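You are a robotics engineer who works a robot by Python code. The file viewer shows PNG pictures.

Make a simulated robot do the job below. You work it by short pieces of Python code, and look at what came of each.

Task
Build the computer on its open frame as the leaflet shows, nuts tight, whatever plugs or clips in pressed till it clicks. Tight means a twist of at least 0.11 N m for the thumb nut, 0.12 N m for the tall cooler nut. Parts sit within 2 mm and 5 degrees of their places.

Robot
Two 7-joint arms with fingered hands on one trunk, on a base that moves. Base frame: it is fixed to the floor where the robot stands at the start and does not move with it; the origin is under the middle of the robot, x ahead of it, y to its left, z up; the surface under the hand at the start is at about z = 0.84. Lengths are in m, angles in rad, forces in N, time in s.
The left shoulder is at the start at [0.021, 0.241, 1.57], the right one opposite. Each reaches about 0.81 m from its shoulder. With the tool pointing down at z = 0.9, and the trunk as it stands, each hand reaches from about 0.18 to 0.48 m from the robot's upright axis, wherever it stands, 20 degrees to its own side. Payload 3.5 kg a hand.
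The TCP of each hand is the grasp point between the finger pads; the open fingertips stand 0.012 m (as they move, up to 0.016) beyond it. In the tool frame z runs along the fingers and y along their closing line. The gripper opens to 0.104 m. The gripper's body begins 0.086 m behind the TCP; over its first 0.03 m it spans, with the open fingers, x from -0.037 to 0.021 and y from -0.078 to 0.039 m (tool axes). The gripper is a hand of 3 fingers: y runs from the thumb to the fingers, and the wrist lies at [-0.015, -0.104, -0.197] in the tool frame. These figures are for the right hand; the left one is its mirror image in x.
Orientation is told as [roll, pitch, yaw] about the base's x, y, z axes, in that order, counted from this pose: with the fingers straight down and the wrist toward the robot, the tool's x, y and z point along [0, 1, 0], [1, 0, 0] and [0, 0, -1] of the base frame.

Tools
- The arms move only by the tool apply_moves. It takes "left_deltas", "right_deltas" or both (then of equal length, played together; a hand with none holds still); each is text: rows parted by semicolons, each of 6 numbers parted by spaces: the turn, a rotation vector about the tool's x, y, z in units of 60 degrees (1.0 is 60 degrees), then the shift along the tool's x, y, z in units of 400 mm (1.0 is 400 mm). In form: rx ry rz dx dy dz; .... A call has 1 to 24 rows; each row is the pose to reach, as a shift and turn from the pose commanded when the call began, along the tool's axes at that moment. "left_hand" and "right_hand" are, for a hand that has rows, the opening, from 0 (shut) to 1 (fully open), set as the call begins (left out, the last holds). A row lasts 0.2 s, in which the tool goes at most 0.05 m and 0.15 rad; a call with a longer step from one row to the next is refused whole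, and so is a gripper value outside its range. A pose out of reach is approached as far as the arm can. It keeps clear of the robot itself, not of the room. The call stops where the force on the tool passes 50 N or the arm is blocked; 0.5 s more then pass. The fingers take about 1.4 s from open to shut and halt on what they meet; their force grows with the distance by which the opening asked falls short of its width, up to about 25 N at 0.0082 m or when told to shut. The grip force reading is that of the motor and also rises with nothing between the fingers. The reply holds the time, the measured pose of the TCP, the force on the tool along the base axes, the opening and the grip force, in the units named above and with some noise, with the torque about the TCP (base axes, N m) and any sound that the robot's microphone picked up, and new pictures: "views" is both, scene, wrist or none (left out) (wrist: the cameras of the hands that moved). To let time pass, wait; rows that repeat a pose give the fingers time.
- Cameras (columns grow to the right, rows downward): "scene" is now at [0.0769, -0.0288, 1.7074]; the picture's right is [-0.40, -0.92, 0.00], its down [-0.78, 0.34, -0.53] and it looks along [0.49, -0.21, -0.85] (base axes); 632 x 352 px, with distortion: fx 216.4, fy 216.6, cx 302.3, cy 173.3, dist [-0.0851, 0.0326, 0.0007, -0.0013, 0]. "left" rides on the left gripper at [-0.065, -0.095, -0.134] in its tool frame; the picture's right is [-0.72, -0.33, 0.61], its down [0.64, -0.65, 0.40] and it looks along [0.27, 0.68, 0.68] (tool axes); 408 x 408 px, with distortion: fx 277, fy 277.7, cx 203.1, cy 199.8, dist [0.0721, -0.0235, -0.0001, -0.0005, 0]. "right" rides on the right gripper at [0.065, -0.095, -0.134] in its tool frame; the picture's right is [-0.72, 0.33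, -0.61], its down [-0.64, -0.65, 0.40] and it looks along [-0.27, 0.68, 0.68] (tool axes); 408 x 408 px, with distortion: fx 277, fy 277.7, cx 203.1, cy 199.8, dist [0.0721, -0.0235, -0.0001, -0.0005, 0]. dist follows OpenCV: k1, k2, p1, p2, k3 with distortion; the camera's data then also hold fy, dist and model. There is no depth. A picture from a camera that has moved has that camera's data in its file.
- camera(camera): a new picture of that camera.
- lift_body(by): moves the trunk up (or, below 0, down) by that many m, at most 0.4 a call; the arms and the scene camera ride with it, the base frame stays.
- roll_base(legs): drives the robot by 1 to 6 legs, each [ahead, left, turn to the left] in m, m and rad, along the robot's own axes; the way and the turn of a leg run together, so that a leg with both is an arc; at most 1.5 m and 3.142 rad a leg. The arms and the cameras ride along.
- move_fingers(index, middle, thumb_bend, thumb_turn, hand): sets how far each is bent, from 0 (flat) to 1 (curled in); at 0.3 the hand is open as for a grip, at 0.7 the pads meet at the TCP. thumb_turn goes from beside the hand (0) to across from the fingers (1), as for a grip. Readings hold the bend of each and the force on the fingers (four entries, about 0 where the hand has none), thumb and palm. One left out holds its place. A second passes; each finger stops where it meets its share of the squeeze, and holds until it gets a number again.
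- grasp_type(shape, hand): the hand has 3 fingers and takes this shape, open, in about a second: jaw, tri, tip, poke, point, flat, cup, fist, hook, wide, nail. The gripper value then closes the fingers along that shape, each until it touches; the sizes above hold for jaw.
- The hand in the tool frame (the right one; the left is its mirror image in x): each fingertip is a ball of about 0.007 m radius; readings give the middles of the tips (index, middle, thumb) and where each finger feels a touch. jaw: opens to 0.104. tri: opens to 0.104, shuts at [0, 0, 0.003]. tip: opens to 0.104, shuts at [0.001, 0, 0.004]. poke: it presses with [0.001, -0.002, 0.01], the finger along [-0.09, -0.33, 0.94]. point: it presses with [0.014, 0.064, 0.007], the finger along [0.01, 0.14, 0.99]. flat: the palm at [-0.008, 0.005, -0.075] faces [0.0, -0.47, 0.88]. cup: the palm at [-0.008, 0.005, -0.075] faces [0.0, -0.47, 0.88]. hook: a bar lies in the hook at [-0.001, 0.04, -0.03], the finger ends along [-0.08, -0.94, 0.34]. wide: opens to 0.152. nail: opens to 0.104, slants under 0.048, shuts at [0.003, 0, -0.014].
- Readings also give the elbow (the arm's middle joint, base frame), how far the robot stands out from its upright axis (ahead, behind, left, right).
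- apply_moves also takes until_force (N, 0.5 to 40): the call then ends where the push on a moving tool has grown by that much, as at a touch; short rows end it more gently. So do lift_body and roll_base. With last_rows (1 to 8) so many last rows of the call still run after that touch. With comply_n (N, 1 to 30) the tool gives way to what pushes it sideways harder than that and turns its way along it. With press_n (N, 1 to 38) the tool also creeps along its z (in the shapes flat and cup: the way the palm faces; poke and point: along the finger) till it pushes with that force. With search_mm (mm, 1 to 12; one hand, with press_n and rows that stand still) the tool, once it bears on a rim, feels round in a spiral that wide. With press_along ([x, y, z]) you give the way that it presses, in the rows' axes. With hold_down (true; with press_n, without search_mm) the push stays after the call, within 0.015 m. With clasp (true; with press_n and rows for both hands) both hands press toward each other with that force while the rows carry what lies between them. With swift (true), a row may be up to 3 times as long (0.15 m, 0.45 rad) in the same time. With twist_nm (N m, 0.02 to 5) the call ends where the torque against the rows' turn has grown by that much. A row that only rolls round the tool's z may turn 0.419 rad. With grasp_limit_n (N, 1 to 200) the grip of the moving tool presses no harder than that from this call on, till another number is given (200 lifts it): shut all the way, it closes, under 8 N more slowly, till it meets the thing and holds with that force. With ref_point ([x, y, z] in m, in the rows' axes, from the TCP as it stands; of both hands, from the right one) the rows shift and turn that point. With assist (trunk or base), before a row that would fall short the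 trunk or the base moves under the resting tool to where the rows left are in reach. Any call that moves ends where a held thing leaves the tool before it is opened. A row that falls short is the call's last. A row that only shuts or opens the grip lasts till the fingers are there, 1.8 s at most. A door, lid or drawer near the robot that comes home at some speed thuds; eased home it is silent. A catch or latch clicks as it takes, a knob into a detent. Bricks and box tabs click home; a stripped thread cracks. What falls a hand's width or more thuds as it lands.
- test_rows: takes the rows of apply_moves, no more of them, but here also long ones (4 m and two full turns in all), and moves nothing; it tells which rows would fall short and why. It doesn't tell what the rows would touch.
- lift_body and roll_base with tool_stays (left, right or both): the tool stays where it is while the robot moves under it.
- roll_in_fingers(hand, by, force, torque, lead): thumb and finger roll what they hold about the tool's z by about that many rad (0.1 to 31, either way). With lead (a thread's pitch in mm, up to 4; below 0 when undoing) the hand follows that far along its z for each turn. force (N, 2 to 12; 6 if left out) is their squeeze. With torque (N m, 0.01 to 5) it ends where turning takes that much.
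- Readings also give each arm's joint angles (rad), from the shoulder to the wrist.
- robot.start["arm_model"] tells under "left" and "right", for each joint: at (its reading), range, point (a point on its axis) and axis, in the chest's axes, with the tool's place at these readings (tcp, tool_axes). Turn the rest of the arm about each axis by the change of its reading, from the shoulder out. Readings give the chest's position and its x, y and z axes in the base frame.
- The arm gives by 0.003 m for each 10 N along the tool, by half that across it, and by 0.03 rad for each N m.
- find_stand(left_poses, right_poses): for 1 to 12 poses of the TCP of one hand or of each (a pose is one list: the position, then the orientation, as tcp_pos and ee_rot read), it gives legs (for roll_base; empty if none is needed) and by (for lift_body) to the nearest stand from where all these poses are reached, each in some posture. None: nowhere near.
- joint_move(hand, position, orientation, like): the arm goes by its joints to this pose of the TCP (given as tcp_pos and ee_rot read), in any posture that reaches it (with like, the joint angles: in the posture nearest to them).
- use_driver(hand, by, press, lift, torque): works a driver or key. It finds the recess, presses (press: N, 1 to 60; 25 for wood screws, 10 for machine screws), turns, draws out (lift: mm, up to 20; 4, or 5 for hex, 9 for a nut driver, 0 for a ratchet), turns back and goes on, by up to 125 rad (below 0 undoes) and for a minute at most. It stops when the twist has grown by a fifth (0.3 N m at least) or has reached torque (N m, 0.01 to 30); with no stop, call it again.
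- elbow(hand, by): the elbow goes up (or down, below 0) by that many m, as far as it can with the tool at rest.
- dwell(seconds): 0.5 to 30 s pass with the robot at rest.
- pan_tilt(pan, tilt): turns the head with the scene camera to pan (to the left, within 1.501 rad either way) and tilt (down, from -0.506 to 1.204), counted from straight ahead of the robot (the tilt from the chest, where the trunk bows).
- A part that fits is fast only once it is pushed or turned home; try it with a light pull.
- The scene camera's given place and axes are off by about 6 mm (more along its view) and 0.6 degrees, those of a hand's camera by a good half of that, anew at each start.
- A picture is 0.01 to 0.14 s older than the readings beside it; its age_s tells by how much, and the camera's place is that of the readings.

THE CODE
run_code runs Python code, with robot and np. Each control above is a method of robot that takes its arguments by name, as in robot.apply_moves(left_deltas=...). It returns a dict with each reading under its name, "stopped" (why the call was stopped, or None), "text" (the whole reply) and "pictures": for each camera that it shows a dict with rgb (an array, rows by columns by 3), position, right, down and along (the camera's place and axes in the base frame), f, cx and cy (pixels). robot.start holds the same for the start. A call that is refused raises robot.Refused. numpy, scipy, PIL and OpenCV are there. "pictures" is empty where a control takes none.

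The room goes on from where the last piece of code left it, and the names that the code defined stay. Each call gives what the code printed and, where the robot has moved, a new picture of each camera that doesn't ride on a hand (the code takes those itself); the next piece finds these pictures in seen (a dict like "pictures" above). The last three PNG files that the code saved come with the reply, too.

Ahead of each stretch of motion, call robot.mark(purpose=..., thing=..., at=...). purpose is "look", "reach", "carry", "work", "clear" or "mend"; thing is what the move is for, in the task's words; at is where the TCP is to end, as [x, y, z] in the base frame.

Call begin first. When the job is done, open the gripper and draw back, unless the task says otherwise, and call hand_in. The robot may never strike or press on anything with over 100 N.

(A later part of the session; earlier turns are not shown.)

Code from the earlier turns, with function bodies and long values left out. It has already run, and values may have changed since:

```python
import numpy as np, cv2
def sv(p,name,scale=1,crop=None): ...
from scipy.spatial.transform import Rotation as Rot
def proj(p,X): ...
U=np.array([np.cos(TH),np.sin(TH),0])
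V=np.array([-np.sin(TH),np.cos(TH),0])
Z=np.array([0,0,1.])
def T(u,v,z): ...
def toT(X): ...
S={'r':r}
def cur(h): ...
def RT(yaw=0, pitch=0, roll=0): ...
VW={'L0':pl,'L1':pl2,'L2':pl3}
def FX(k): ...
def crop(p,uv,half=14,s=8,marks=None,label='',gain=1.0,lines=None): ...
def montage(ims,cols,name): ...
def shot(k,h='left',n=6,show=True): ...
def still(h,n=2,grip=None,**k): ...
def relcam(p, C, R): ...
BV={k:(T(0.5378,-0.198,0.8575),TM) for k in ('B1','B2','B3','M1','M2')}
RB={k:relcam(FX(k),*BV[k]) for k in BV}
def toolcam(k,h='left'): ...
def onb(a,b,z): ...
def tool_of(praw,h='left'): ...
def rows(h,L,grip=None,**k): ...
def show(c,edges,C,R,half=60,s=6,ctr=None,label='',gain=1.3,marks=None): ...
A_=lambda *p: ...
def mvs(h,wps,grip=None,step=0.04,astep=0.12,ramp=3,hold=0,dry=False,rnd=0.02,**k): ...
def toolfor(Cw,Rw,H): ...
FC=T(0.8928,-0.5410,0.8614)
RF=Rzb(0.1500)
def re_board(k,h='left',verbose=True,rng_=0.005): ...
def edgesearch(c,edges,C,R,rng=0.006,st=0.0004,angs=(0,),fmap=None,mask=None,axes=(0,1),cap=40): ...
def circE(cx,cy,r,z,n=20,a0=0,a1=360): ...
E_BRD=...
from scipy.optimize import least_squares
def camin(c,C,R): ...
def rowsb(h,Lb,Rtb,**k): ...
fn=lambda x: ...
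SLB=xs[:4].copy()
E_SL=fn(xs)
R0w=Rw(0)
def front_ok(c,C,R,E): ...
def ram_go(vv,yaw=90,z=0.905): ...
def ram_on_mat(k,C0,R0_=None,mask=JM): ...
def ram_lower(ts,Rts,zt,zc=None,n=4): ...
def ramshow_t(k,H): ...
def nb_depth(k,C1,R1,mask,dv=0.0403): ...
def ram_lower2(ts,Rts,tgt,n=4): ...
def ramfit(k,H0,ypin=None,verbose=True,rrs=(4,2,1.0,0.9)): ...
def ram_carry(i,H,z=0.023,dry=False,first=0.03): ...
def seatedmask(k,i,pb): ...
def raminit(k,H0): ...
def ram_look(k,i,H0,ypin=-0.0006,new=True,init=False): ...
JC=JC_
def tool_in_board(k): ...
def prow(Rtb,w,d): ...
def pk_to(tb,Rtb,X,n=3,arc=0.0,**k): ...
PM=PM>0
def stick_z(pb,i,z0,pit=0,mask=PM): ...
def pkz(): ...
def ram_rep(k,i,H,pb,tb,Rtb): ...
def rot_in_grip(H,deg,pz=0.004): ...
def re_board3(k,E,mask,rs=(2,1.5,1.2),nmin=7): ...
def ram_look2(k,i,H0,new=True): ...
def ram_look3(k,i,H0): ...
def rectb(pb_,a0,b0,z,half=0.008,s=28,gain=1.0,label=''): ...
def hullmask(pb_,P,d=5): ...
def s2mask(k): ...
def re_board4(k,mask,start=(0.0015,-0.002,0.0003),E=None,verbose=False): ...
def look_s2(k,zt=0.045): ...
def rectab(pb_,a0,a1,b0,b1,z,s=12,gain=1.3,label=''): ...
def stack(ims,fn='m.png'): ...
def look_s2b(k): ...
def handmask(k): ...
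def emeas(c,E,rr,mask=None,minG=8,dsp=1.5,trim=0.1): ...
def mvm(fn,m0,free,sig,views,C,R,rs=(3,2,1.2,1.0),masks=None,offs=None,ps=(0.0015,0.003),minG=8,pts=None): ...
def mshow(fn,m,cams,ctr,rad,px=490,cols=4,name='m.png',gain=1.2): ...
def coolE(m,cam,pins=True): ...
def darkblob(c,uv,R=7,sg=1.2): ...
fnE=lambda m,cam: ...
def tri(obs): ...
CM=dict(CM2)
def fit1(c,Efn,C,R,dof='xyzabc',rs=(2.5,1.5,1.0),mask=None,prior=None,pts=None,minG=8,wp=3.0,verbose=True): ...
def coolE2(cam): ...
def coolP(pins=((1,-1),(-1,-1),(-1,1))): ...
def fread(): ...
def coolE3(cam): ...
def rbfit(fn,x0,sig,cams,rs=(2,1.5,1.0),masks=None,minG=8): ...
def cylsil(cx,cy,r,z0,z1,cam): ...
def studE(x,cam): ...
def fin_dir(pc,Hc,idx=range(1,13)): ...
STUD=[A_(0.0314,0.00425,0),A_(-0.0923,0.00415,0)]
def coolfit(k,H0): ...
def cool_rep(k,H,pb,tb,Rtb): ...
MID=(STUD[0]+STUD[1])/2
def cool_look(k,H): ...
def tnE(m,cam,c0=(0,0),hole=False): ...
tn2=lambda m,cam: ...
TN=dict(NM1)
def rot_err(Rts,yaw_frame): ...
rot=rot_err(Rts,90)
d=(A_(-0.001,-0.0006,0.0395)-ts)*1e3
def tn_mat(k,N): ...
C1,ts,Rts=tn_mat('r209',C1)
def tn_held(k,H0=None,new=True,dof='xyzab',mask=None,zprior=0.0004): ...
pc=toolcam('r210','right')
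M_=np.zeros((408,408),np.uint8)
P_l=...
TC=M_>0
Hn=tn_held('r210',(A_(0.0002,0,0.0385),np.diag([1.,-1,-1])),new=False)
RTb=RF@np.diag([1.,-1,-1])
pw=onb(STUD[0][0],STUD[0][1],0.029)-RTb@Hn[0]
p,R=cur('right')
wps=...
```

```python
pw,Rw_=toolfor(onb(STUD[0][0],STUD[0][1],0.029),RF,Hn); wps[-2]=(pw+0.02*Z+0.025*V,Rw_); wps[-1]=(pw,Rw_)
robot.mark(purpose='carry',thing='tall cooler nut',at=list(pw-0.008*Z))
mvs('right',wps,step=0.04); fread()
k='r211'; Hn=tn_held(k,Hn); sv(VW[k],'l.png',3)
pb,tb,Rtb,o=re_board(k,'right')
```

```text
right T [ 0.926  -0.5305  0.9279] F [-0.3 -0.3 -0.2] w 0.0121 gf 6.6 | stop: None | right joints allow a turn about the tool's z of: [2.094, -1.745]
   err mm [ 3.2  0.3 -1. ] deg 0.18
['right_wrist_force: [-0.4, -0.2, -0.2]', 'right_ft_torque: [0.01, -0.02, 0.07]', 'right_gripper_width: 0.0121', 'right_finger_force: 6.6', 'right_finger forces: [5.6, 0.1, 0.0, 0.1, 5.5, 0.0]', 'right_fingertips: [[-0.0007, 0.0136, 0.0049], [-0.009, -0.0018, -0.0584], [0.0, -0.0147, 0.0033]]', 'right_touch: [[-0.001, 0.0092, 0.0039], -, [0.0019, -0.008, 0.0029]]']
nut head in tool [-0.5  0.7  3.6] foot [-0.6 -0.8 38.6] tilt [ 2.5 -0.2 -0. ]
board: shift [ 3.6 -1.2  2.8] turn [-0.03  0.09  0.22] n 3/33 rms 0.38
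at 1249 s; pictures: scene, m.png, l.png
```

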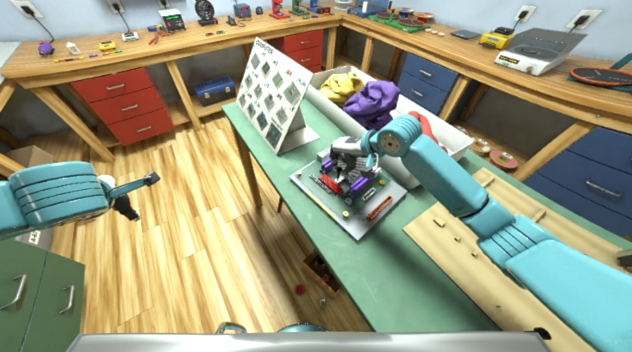

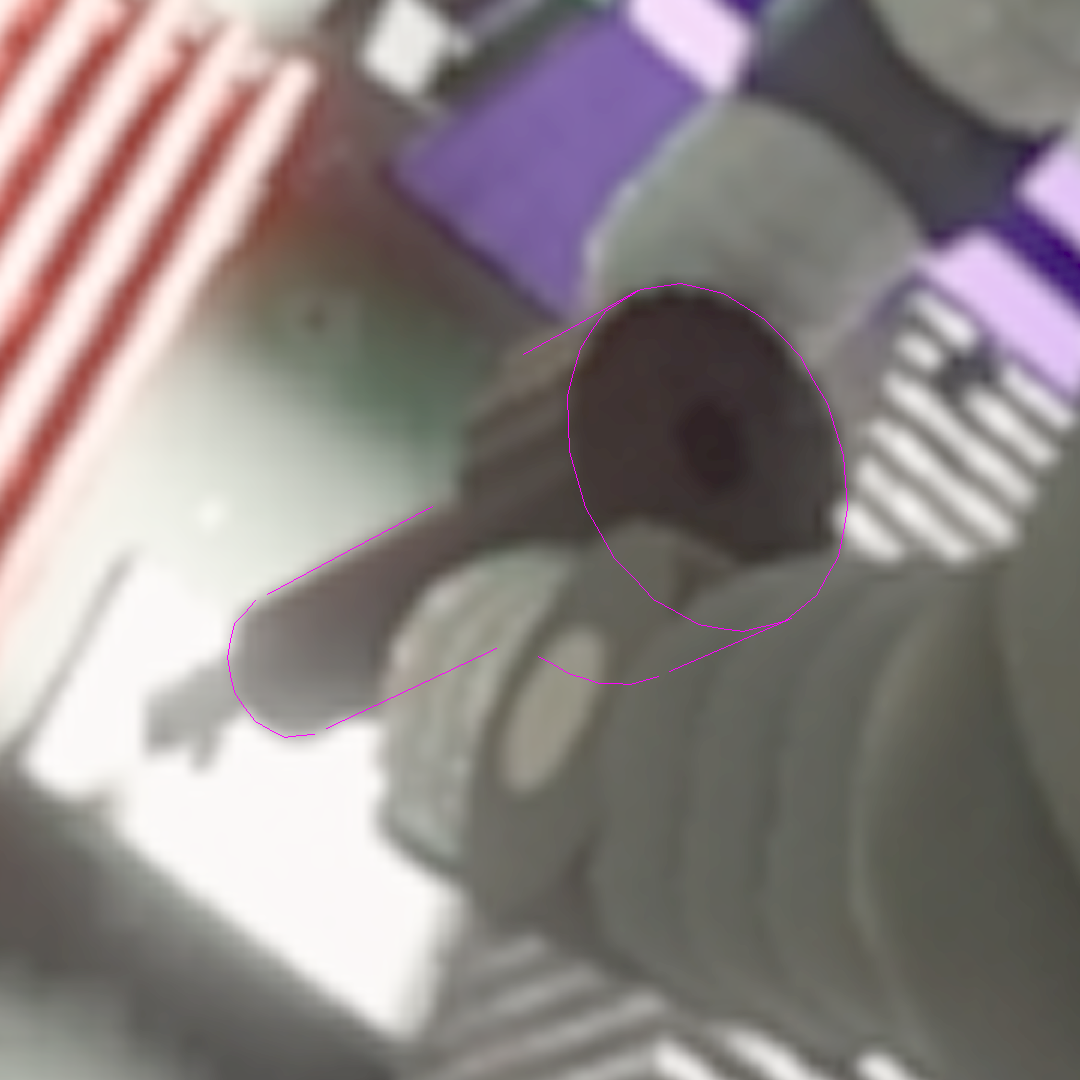

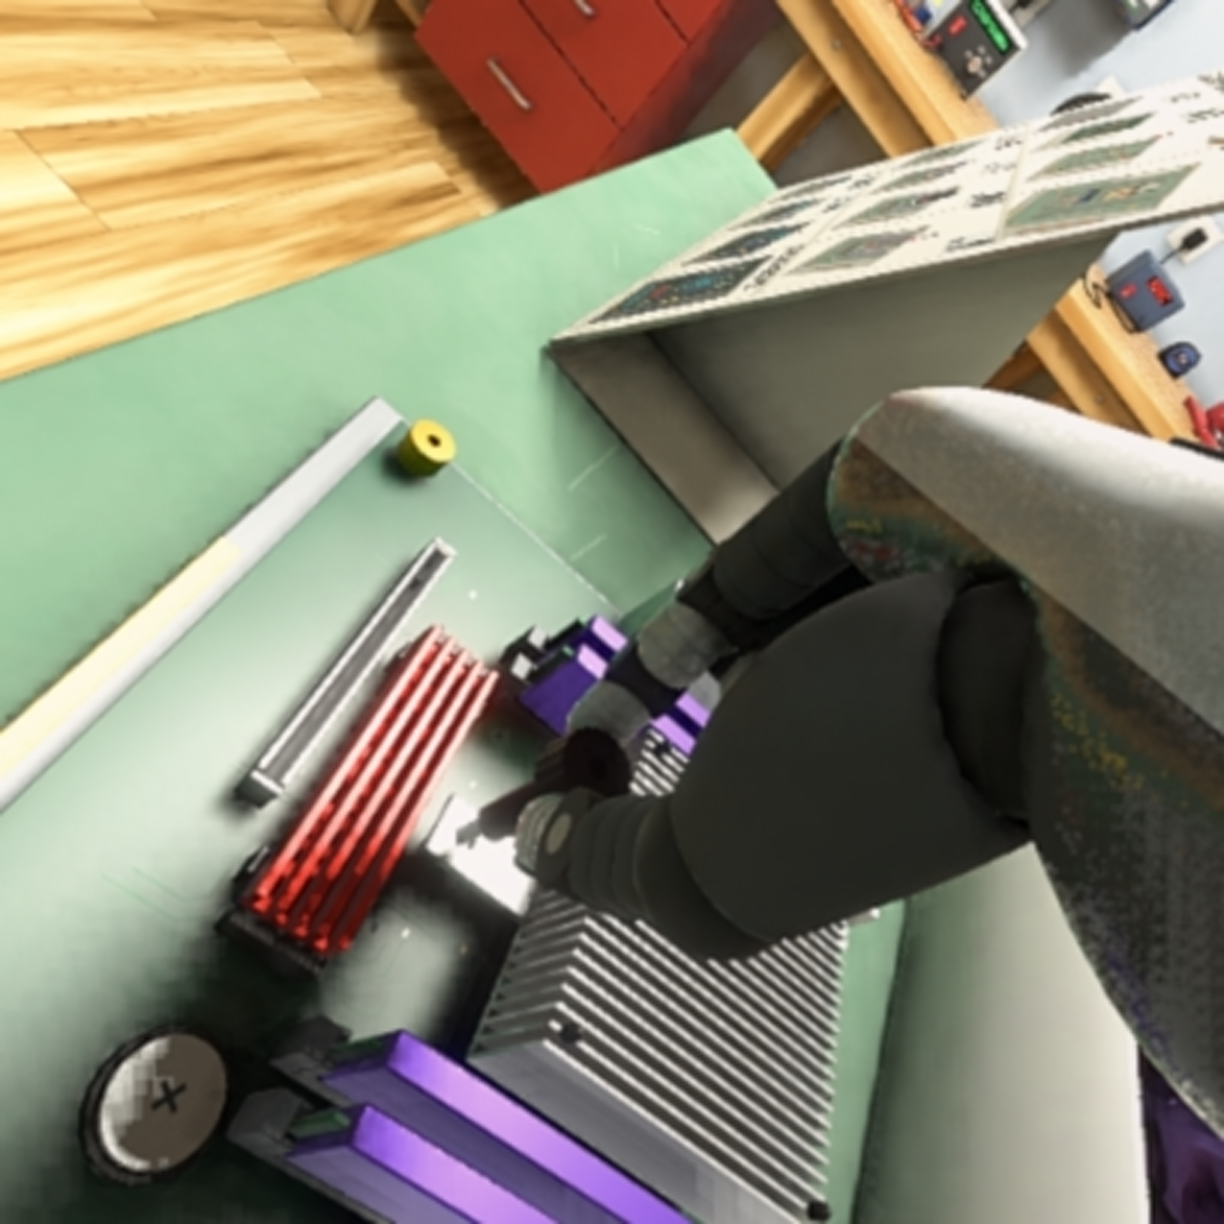

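```python
print(len(E_BRD)); print([(np.round(a*1e3,1).tolist(),np.round(b*1e3,1).tolist()) for a,b in E_BRD if np.linalg.norm(a-b)>0.006])
CB=MID+A_(0.00005,0.0002,0.0083)
def ramtops(js=(0,1,2,3),db=(-0.0007,-0.0007,0.0003,-0.0003)):
    E=[]
    for j in js:
        b=SLB[j]+db[j]
        for s in(1,-1): E+=[(A_(x0,b+s*0.0032,0.035),A_(x0+0.0316,b+s*0.0032,0.035)) for x0 in np.linspace(-0.0939,0.0011,4)]
        E+=[(A_(x0,b-0.0032,0.035),A_(x0,b+0.0032,0.035)) for x0 in(-0.0939,0.0327)]
    return E
def tabE(s):
    m=CM; z=m['tz']; return [(CB+A_(s*0.046,t*m['tw'],z),CB+A_(s*m['tl'],t*m['tw'],z)) for t in(1,-1)]+[(CB+A_(s*m['tl'],-m['tw'],z),CB+A_(s*m['tl'],m['tw'],z))]
E_PCI=[(a,b) for a,b in E_BRD if abs(a[2]-0.0104)<0.0005]; print(len(E_PCI))
E_NUT=[(a,b) for a,b in E_BRD if abs(a[2]-0.013)<0.0005]; print(len(E_NUT))
def pinP(cr,mask=None,pins=((1,1),(1,-1),(-1,1),(-1,-1))):
    L=[]
    for s,t in pins:
        X=CB+A_(s*CM['po'],t*CM['po'],0.0365); d=X-cr['position']; dist=np.linalg.norm(d)
        if d@cr['along']/dist<0.6: continue
        uv=proj(cr,X)
        if not(12<uv[0]<396 and 12<uv[1]<396) or (mask is not None and mask[int(uv[1]),int(uv[0])]): continue
        b=darkblob(cr,uv,R=4,sg=max(0.8,277*0.0012/dist))
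        if b is not None: L.append((X,b))
    return L
TM=JC|TC|PM
def nutmask(k,H): return hullmask(toolcam(k,'right'),[H[0]+H[1]@A_(r*np.cos(t),r*np.sin(t),z) for t in np.linspace(0,6.28,12) for r,z in((0.0042,0),(0.009,0.03),(0.009,0.04))],5)
def board5(k,E,mask,pins=((1,1),),start=(0.001,-0.0015,0.0003),verbose=False):
    c=FX(k); Ef=front_ok(c,FC,RF,E)
    C,R=edgesearch(c,Ef,FC+RF@A_(*start),RF,rng=0.004,st=0.0004,mask=mask)
    C,R=fit1(c,lambda cam:Ef,C,R,'xyzabc',rs=(2,1.5,1.0),mask=mask,prior=[0.002,0.002,0.001,0.001,0.001,0.003],pts=lambda cr:pinP(cr,mask,pins),minG=10,verbose=verbose)
    print('board5',(RF.T@(C-FC)*1e3).round(1),np.degrees(Rot.from_matrix(RF.T@R).as_rotvec()).round(2))
    BV[k]=(C,R); RB[k]=relcam(c,C,R); pt,Rt=tool_of(VW[k],'right'); return RB[k],R.T@(pt-C),R.T@Rt
EF=E_PCI+E_NUT+ramtops((2,3))+tabE(1)
pb,tb,Rtb=board5(k,EF,TM|nutmask(k,Hn),verbose=True)
def studlines2(st): s=STUD[st]; return lambda cam: circE(s[0],s[1],0.0028,0.0153,14)+cylsil(s[0],s[1],0.0019,0.0153,0.022,cam)+circE(s[0],s[1],0.001,0.023,8)
def tn_rep(k,H,pb,tb,Rtb,st,E=()):
    Cb=tb+Rtb@H[0]; ax=Rtb@H[1][:,2]; print('foot-stud',((Cb-STUD[st])*1e3).round(1),'head-stud',((Cb+0.035*ax-STUD[st])*1e3).round(1),'lean a,b deg',np.degrees(ax[:2]).round(1))
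    Rb=Rtb@H[1]; En=[(Cb+Rb@A,Cb+Rb@B) for A,B in tnE(TN,camin(pb,Cb,Rb))]; X=STUD[st]+A_(0,0,0.026)
    montage([show(pb,En+studlines2(st)(pb['position'])+list(E),np.zeros(3),np.eye(3),30,11,ctr=X,gain=1.2),crop(pb,proj(pb,X),30,11,gain=1.2),show(pb,front_ok(pb,np.zeros(3),np.eye(3),list(E)),np.zeros(3),np.eye(3),165,2,ctr=X,gain=1.3)],3,'m.png')
    return Cb,ax
Cb,ax=tn_rep(k,Hn,pb,tb,Rtb,0,EF)
```

```text
55
[([109.7, -105.0, 0.0], [109.7, 105.0, 0.0]), ([-105.0, 110.7, 0.0], [105.0, 110.7, 0.0]), ([20.0, -109.3, 0.0], [105.0, -109.3, 0.0]), ([72.0, -68.9, 10.4], [79.4, -68.9, 10.4]), ([79.4, -68.9, 10.4], [79.4, 20.2, 10.4]), ([79.4, 20.2, 10.4], [72.0, 20.2, 10.4]), ([72.0, 20.2, 10.4], [72.0, -68.9, 10.4])]
4
36
fit1 n 351 med 0.13 pts [-1.5 -1.9] shift [-0.4 -2.1 -4.7] turn [-1.13 -2.1   0.53] edges [-0.1, 0.1, -0.2, 0.0, 0.1, 0.1, 0.0, 0.0, -0.2, 0.0, 0.2, -0.6, -0.7, 0.0, -0.0, -0.4, -0.1]
board5 [ 1.4 -4.  -4.4] [-1.13 -2.1   0.53]
foot-stud [ 1.6  2.3 31.5] head-stud [ 3.2  2.3 66.5] lean a,b deg [2.7 0.1]
at 1249 s; pictures: m.png
```

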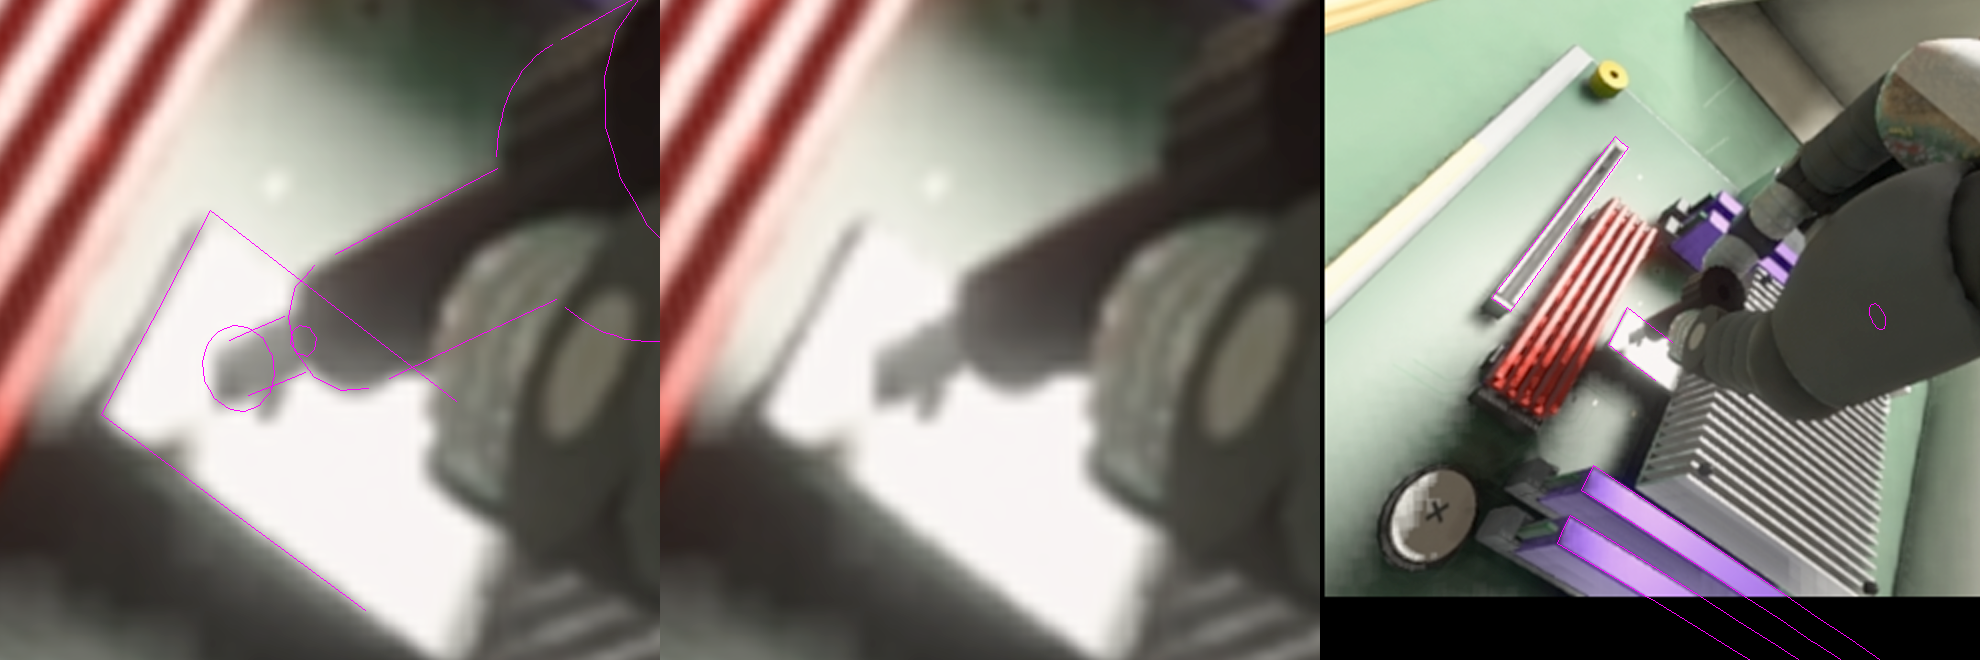

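```python
def rob(e,C): return np.sign(e)*C*np.sqrt(np.log1p((e/C)**2))
def fit1(c,Efn,C,R,dof='xyzabc',rs=(2.5,1.5,1.0),mask=None,prior=None,pts=None,minG=8,wp=2.0,verbose=True,we=0.5):
    """single-view pose fit; priors are 1-sigma (m, rad); edge points count with weight we/0.3 px"""
    idx=['xyzabc'.index(d) for d in dof]; x=np.zeros(6); prior=np.array(prior or [0.003 if i<3 else 0.05 for i in idx])
    pose=lambda x:(C+R@x[:3],R@Rot.from_rotvec(x[3:]).as_matrix())
    for rr in rs:
        cr=relcam(c,*pose(x)); E=Efn(cr['position']); D=emeas(cr,E,rr,mask,minG) if rr else None; P=pts(cr) if pts else []
        if D is not None:
            EA=np.array(E); Ps=EA[D[0],0]*(1-D[1])+EA[D[0],1]*D[1]; cnt=np.bincount(D[0])[D[0]]; W=we/0.3*np.minimum(1,np.sqrt(8/cnt))
        def raw(y):
            z=x.copy(); z[idx]=y; C1,R1=pose(z)
            ep=np.concatenate([proj(c,C1+R1@Pm)-uv for Pm,uv in P]) if P else np.zeros(0)
            ee=((proj(c,C1+Ps@R1.T).reshape(-1,2)-D[2])*D[3]).sum(1) if D is not None else np.zeros(0); return ep,ee
        def f(y):
            ep,ee=raw(y); return np.concatenate([y/prior,rob(ep,1.0 if rr else 4)*wp/0.5,rob(ee,0.4 if rr<2.1 else 1.2)*W if D is not None else []])
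        o=least_squares(f,x[idx],x_scale=[0.001 if i<3 else 0.02 for i in idx]); x[idx]=o.x
    ep,ee=raw(o.x); fit1.q=(len(ee),float(np.median(abs(ee))) if len(ee) else 0)
    if verbose: print('fit1 n %d med %.2f'%fit1.q,'pts',ep.round(1),'shift',(x[:3]*1e3).round(1),'turn',np.degrees(x[3:]).round(2),'edges',[round(float(np.median(ee[D[0]==i])),1) for i in np.unique(D[0])] if D is not None else '')
    return pose(x)
print([(np.mean([a for a,b in E_NUT[j*12:j*12+12]],0)*1e3).round(1) for j in range(3)])
from PIL import Image
def board5(k,E,mask,pins=((1,1),),start=(0.001,-0.0015,0.0003),verbose=False,rng=0.004):
    c=FX(k); Ef=front_ok(c,FC,RF,E)
    C,R=edgesearch(c,Ef,FC+RF@A_(*start),RF,rng=rng,st=0.0004,mask=mask)
    C,R=fit1(c,lambda cam:Ef,C,R,'xyzabc',rs=(2,1.5,1.0),mask=mask,prior=[0.002,0.002,0.001,0.002,0.002,0.003],pts=lambda cr:pinP(cr,mask,pins),minG=10,verbose=verbose)
    print('board5',fit1.q,(RF.T@(C-FC)*1e3).round(1),np.degrees(Rot.from_matrix(RF.T@R).as_rotvec()).round(2))
    BV[k]=(C,R); RB[k]=relcam(c,C,R); pt,Rt=tool_of(VW[k],'right'); return RB[k],R.T@(pt-C),R.T@Rt
EF=E_PCI+ramtops((2,3))+tabE(1)+E_BRD[:3]+E_NUT
pb,tb,Rtb=board5(k,EF,TM|nutmask(k,Hn),verbose=True)
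Hn=tn_held(k,(A_(0,-0.0008,0.0385),Hn[1]),new=False)
Cb,ax=tn_rep(k,Hn,pb,tb,Rtb,0,EF)
show(pb,front_ok(pb,np.zeros(3),np.eye(3),EF+E_SL),np.zeros(3),np.eye(3),150,6,ctr=(0.04,0.0,0.01),gain=1.3).save('l.png')
```

```text
[array([98. , 98.3, 13. ]), array([-70. ,  98.2,  12.9]), array([-98.2, -97.8,  12.8])]
fit1 n 428 med 0.16 pts [ 0.2 -1.9] shift [-0.4  0.4 -0.4] turn [-0.03 -0.05 -0.  ] edges [0.7, -0.1, -0.7, 0.2, 0.5, 0.5, -0.0, -0.0, -0.0, -0.0, -0.1, 0.1, -0.1, 0.0, 0.0, -0.3, 0.3, 0.1, -0.3]
board5 (428, 0.15664918216627113) [ 1.4 -1.5 -0.1] [-0.03 -0.05 -0.  ]
nut head in tool [-0.5  0.7  3.6] foot [-0.6 -0.9 38.5] tilt [ 2.5 -0.2 -0. ]
foot-stud [ 0.4  0.7 28.2] head-stud [ 0.8  1.5 63.2] lean a,b deg [0.7 1.2]
at 1249 s; pictures: m.png, l.png
```

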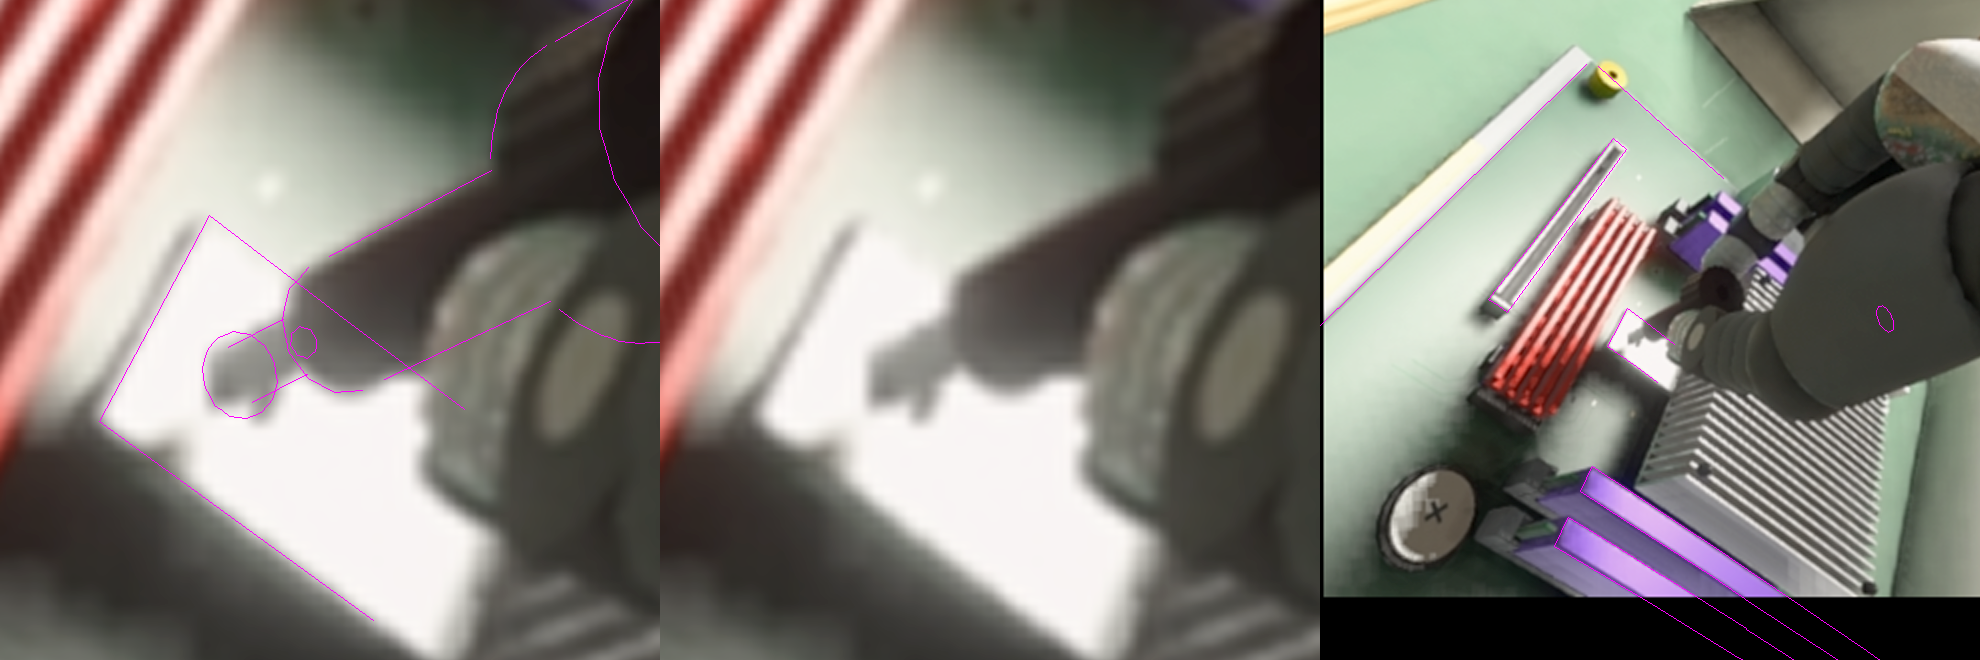

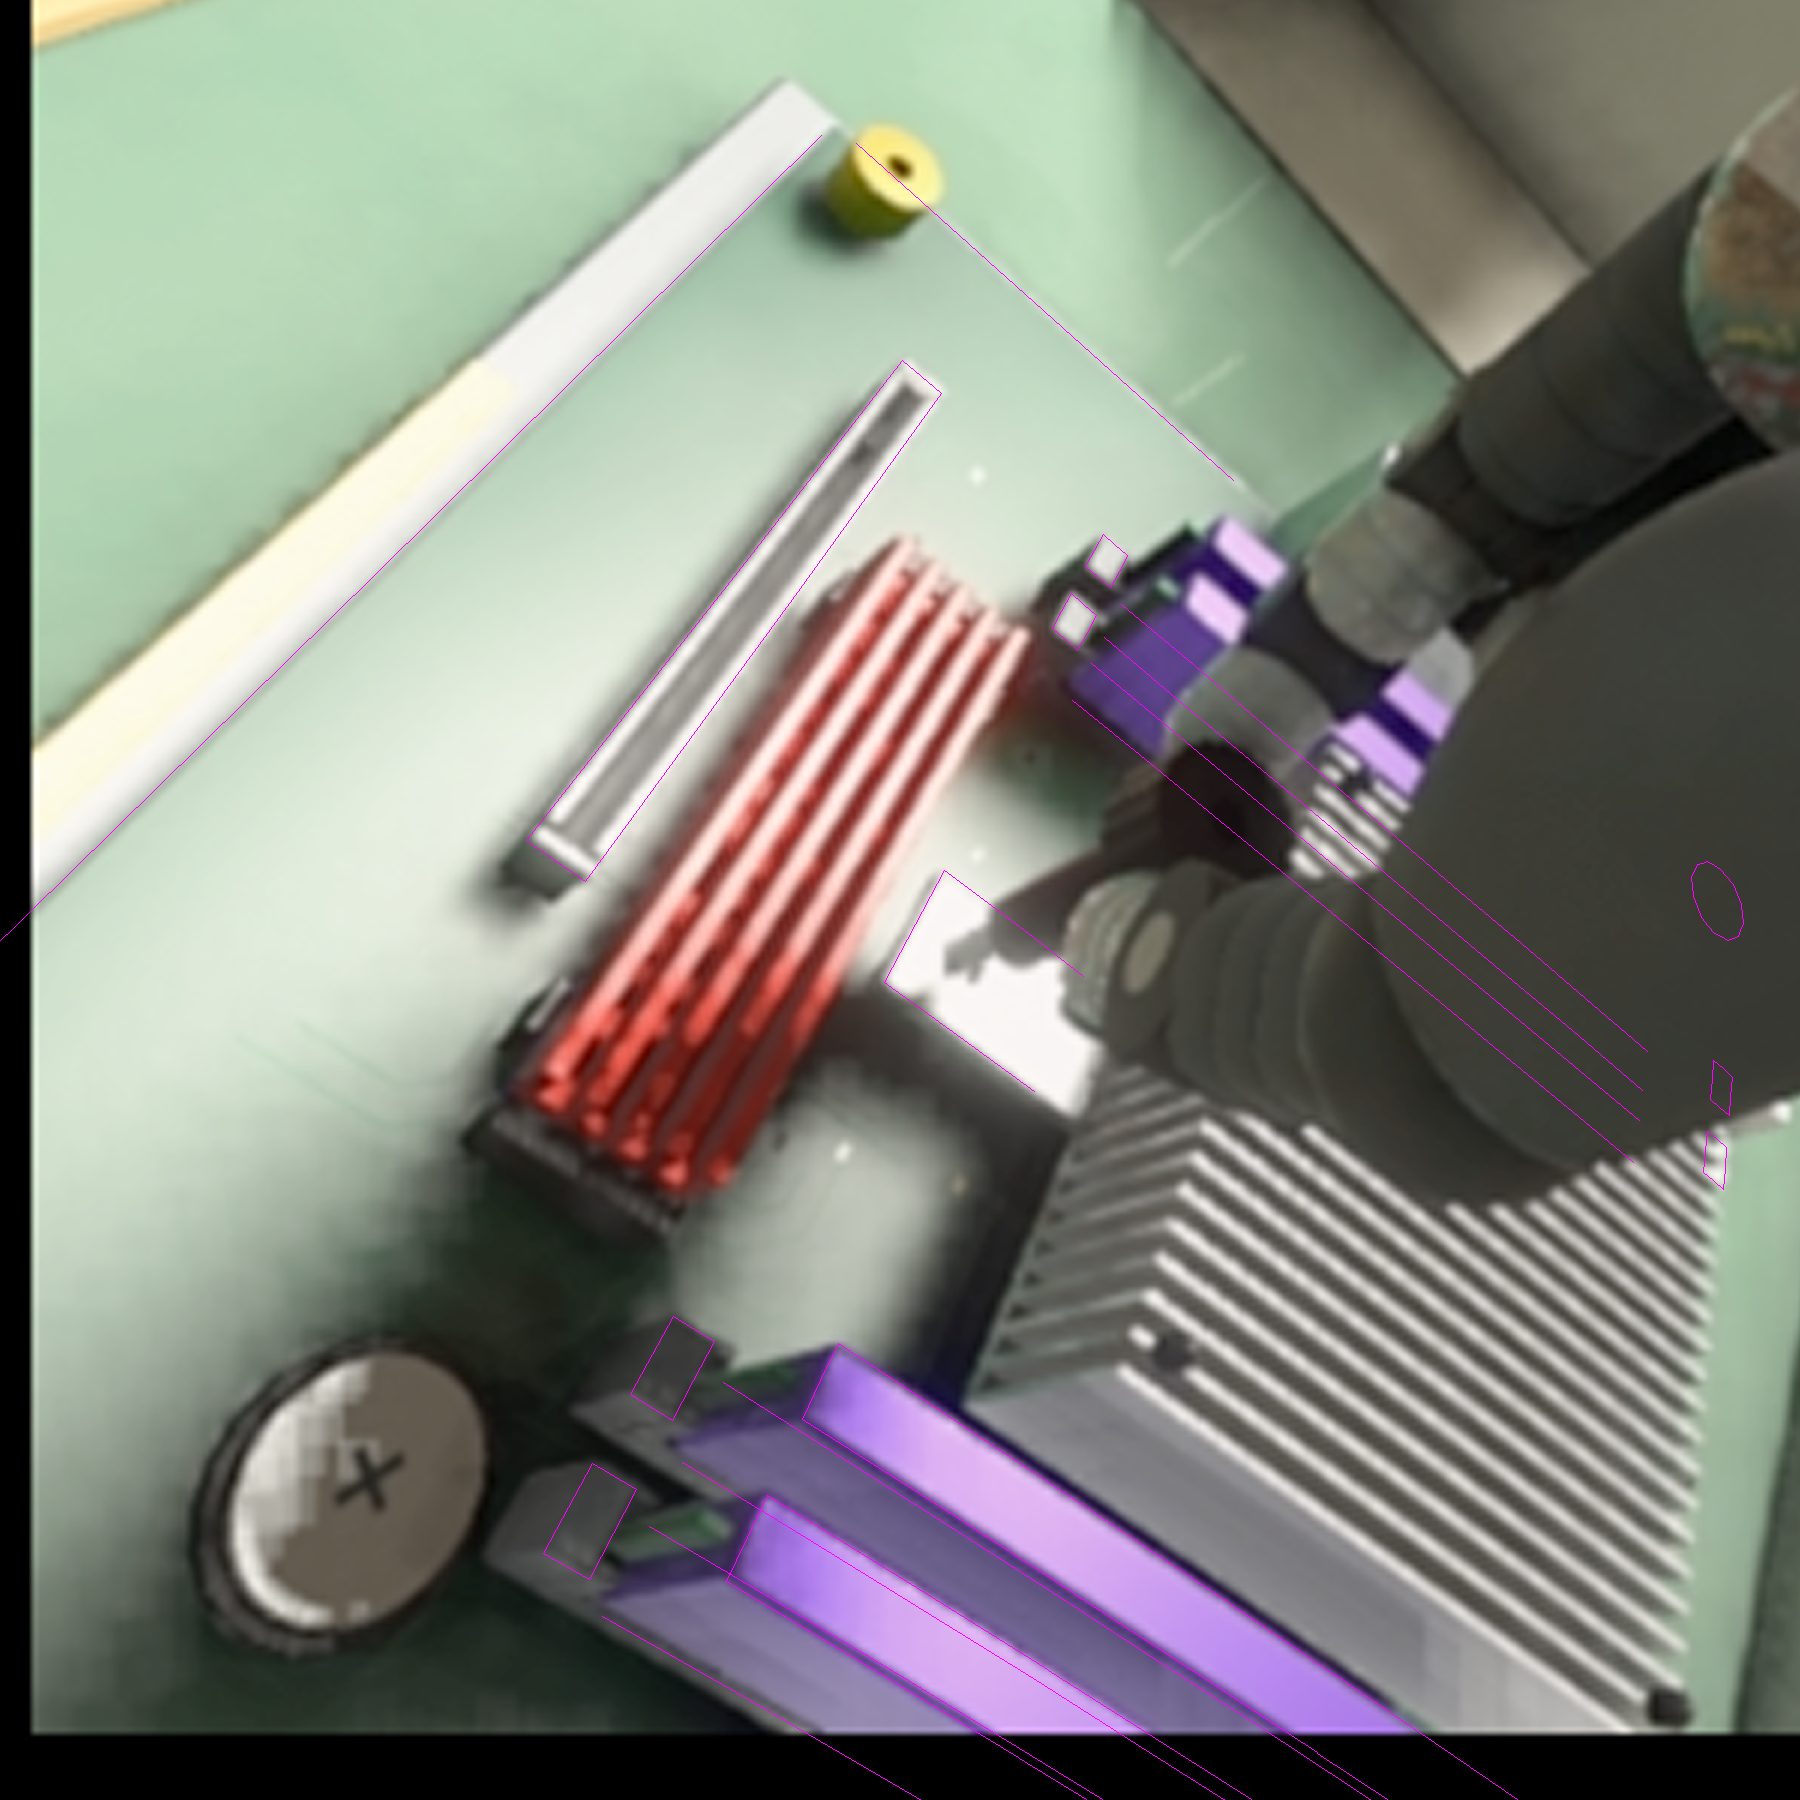

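```python
def tn_down(H,Cb,ax,Rtb,st,zs,uf=2.0):
    d=STUD[st]-Cb; w=Rtb.T@np.degrees(A_(ax[1],-ax[0],0))
    return rows('right',[(*w,*(Rtb.T@A_(d[0],d[1],z-Cb[2]))) for z in zs],ref_point=list(H[0]),until_force=uf)
def tn_look(k,H,st,E,pins=((1,1),),zp=0.0004):
    H=tn_held(k,H,zprior=zp); pb,tb,Rtb=board5(k,E,TM|nutmask(k,H),pins=pins); Cb,ax=tn_rep(k,H,pb,tb,Rtb,st,E); print('  tool z in board %.1f'%(tb[2]*1e3)); return H,Cb,ax,Rtb,tb,pb
EF=EF+[e for e in E_SL if abs(e[0][2]-0.0159)<0.0005 and e[0][0]>0]
tn_down(Hn,Cb,ax,Rtb,0,[0.027,0.0255,0.0245])
Hn,Cb,ax,Rtb,tb,pb=tn_look('r212',Hn,0,EF)
```

```text
right T [ 0.9234 -0.5313  0.9244] F [0.5 0.4 0.3] w 0.0121 gf 7.1 | stop: None | right joints allow a turn about the tool's z of: [2.094, -1.571]
nut head in tool [-0.6  0.7  3.6] foot [-0.6 -0.9 38.6] tilt [ 2.6  0.1 -0. ]
board5 (493, 0.24984184750371208) [ 0.9 -2.5  0.8] [-0.14 -0.11 -0.08]
foot-stud [-1.3  0.2 25.3] head-stud [-1.3  0.1 60.3] lean a,b deg [ 0.  -0.1]
  tool z in board 63.9
at 1250 s; pictures: scene, m.png
```

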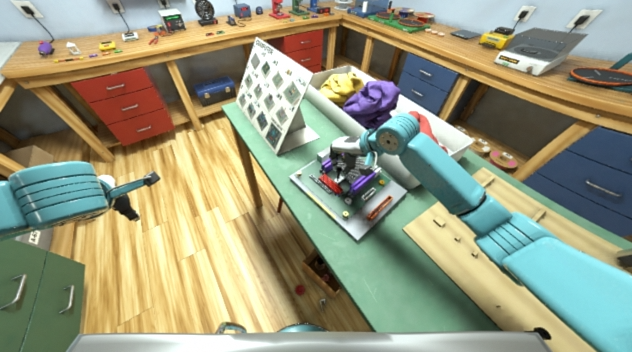

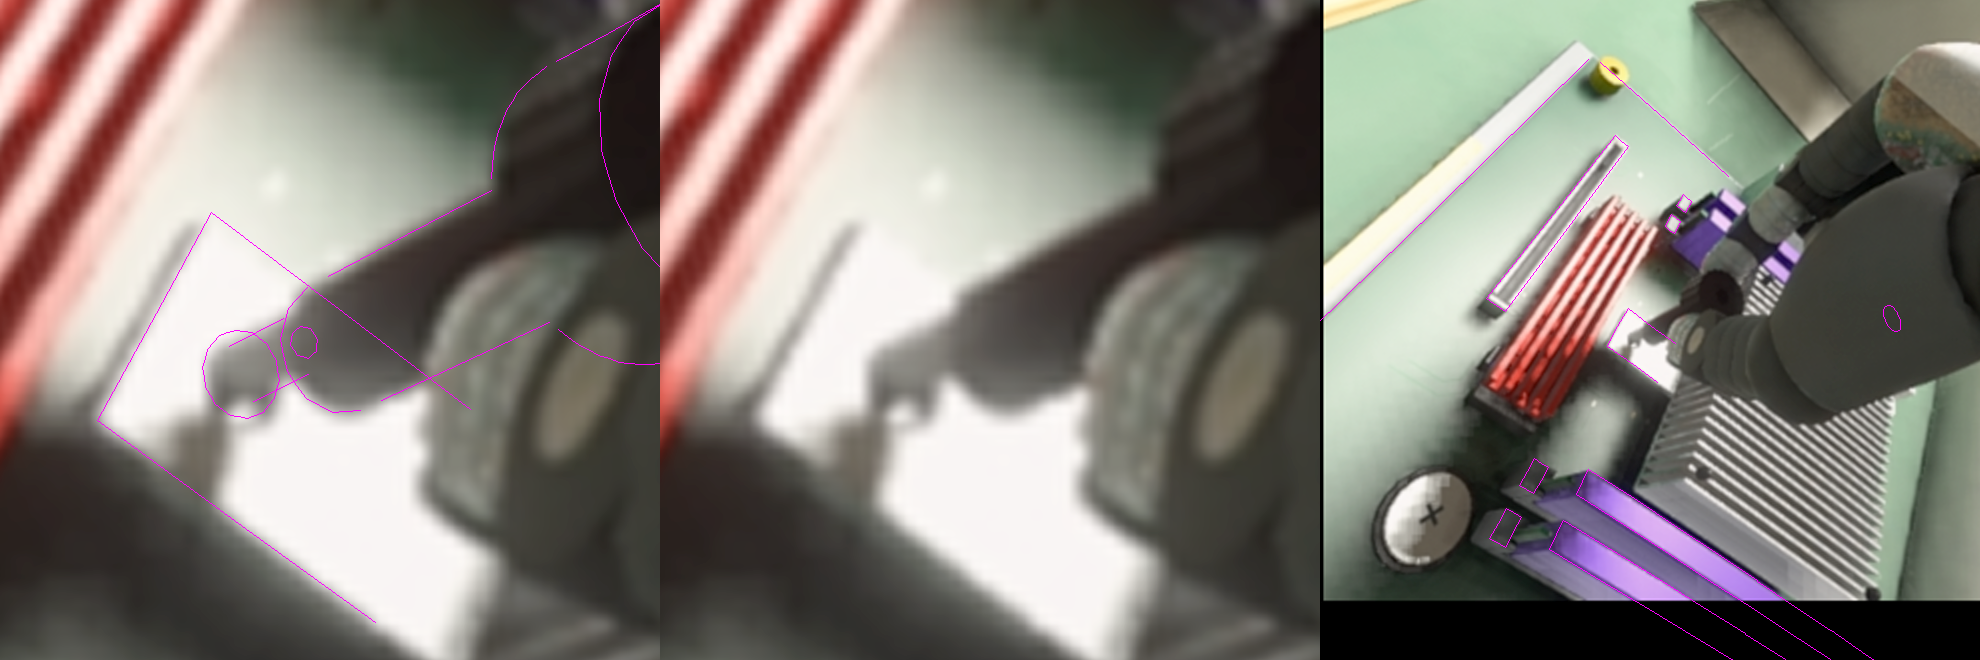

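```python
rowsb('right',[(1.2,-0.2,-0.3),(1.25,-0.2,-1.0)],Rtb,until_force=2)
Hn,Cb,ax,Rtb,tb,pb=tn_look('r213',Hn,0,EF)
if np.linalg.norm((Cb-STUD[0])[:2])<0.0008:
    tn_down(Hn,Cb,ax*0,Rtb,0,[0.023,0.0215,0.020,0.0185,0.017])
    Hn,Cb,ax,Rtb,tb,pb=tn_look('r214',Hn,0,EF); fread()
```

```text
right T [ 0.9244 -0.532   0.9245] F [0.1 0.3 0.8] w 0.0121 gf 7.0 | stop: None | right joints allow a turn about the tool's z of: [2.094, -1.571]
nut head in tool [-0.7  0.9  3.7] foot [-0.8 -0.8 38.6] tilt [ 2.8 -0.1 -0. ]
board5 (496, 0.2052212746890855) [ 0.7 -1.2  0.6] [-0.13 -0.11 -0.09]
foot-stud [-0.9  0.3 24.3] head-stud [-0.7  0.1 59.3] lean a,b deg [ 0.3 -0.4]
  tool z in board 62.9
at 1251 s; pictures: scene, m.png
```

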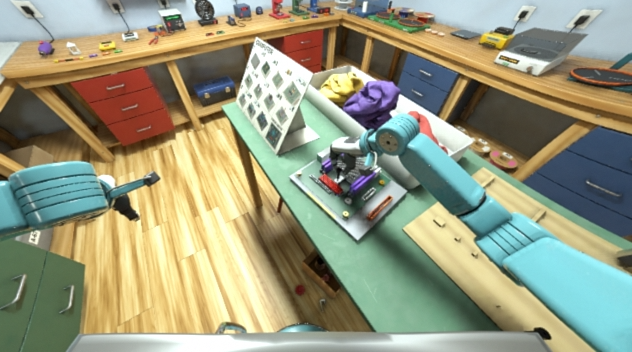

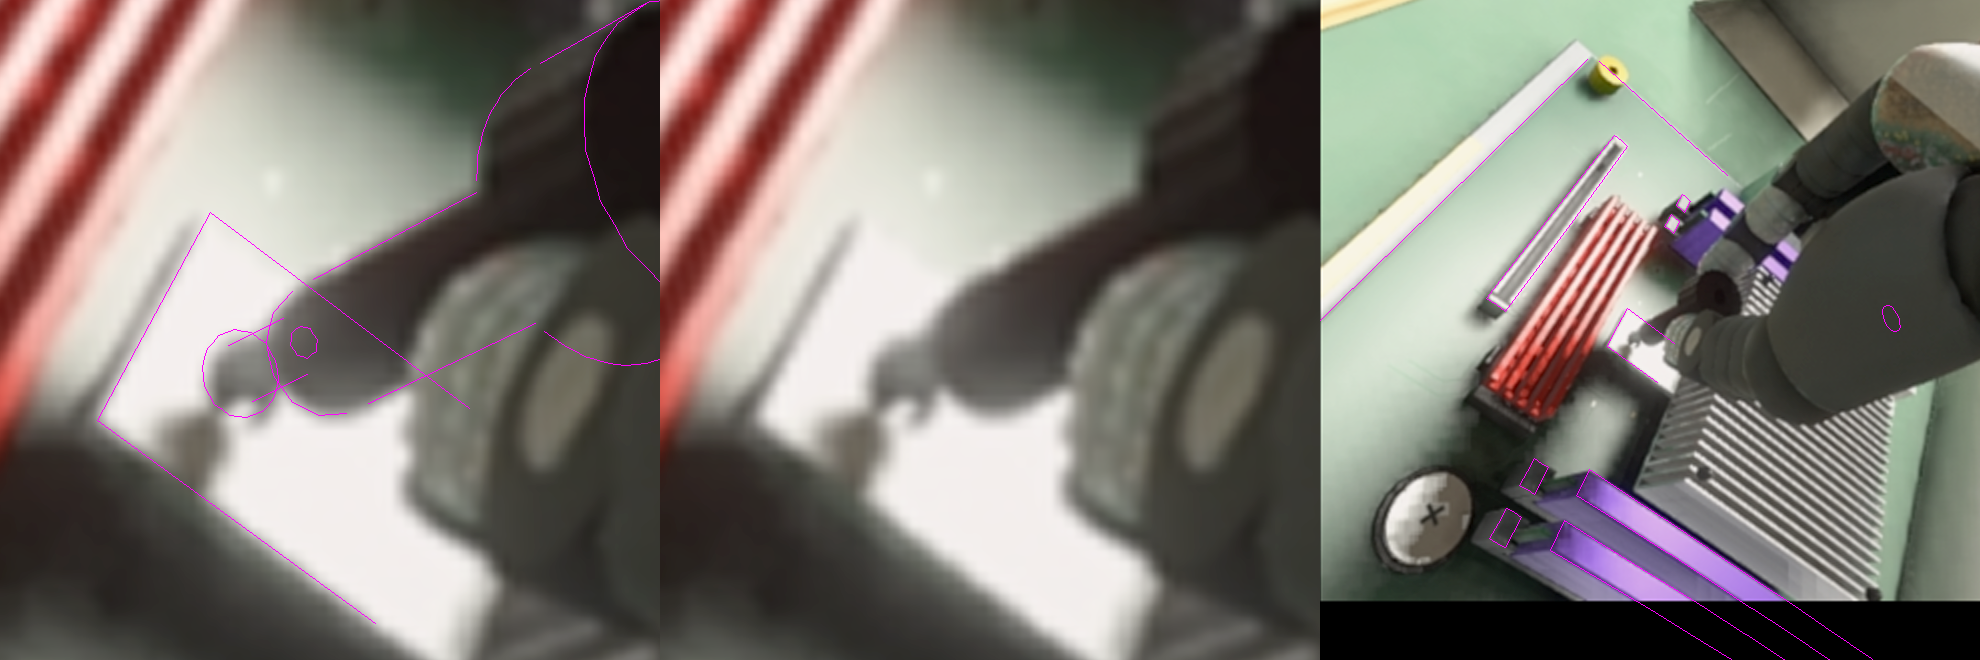

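```python
tn_down(Hn,Cb,ax*0,Rtb,0,[0.024,0.0228,0.0215,0.020,0.0185,0.017])
Hn,Cb,ax,Rtb,tb,pb=tn_look('r214',Hn,0,EF); fread()
```

```text
right T [ 0.9257 -0.5313  0.9175] F [ 0.2 -1.  -1. ] w 0.0135 gf 6.4 | stop: stopped in row 6 (right hand): the force on the tool changed by as much as was asked; the commanded pose now lies on the row's line, as far along as the tool got | right joints allow a turn about the tool's z of: [2.094, -1.571] / stopped in row 6 (right hand): the force on the tool changed by as much as was asked; the commanded pose now lies on the row's line, as far along as the tool got
nut head in tool [-0.5  1.2  3.7] foot [-0.1 -0.6 38.7] tilt [3.  0.6 0. ]
board5 (506, 0.2121574694913344) [ 1.1 -1.1  0.7] [-0.13 -0.12 -0.08]
foot-stud [ 0.5  0.4 18. ] head-stud [ 0.2  0.1 53. ] lean a,b deg [-0.4 -0.5]
  tool z in board 56.7
['right_wrist_force: [-0.1, -1.0, -1.0]', 'right_ft_torque: [-0.02, 0.01, 0.04]', 'right_gripper_width: 0.0135', 'right_finger_force: 6.4', 'right_finger forces: [6.2, 0.0, 0.0, 0.1, 5.5, 0.0]', 'right_fingertips: [[0.0007, 0.014, 0.004], [-0.009, -0.0018, -0.0584], [0.0, -0.0139, 0.0018]]', 'right_touch: [[-0.0012, 0.009, 0.0045], -, [0.0003, -0.0083, 0.0029]]']
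at 1253 s; pictures: scene, m.png
```

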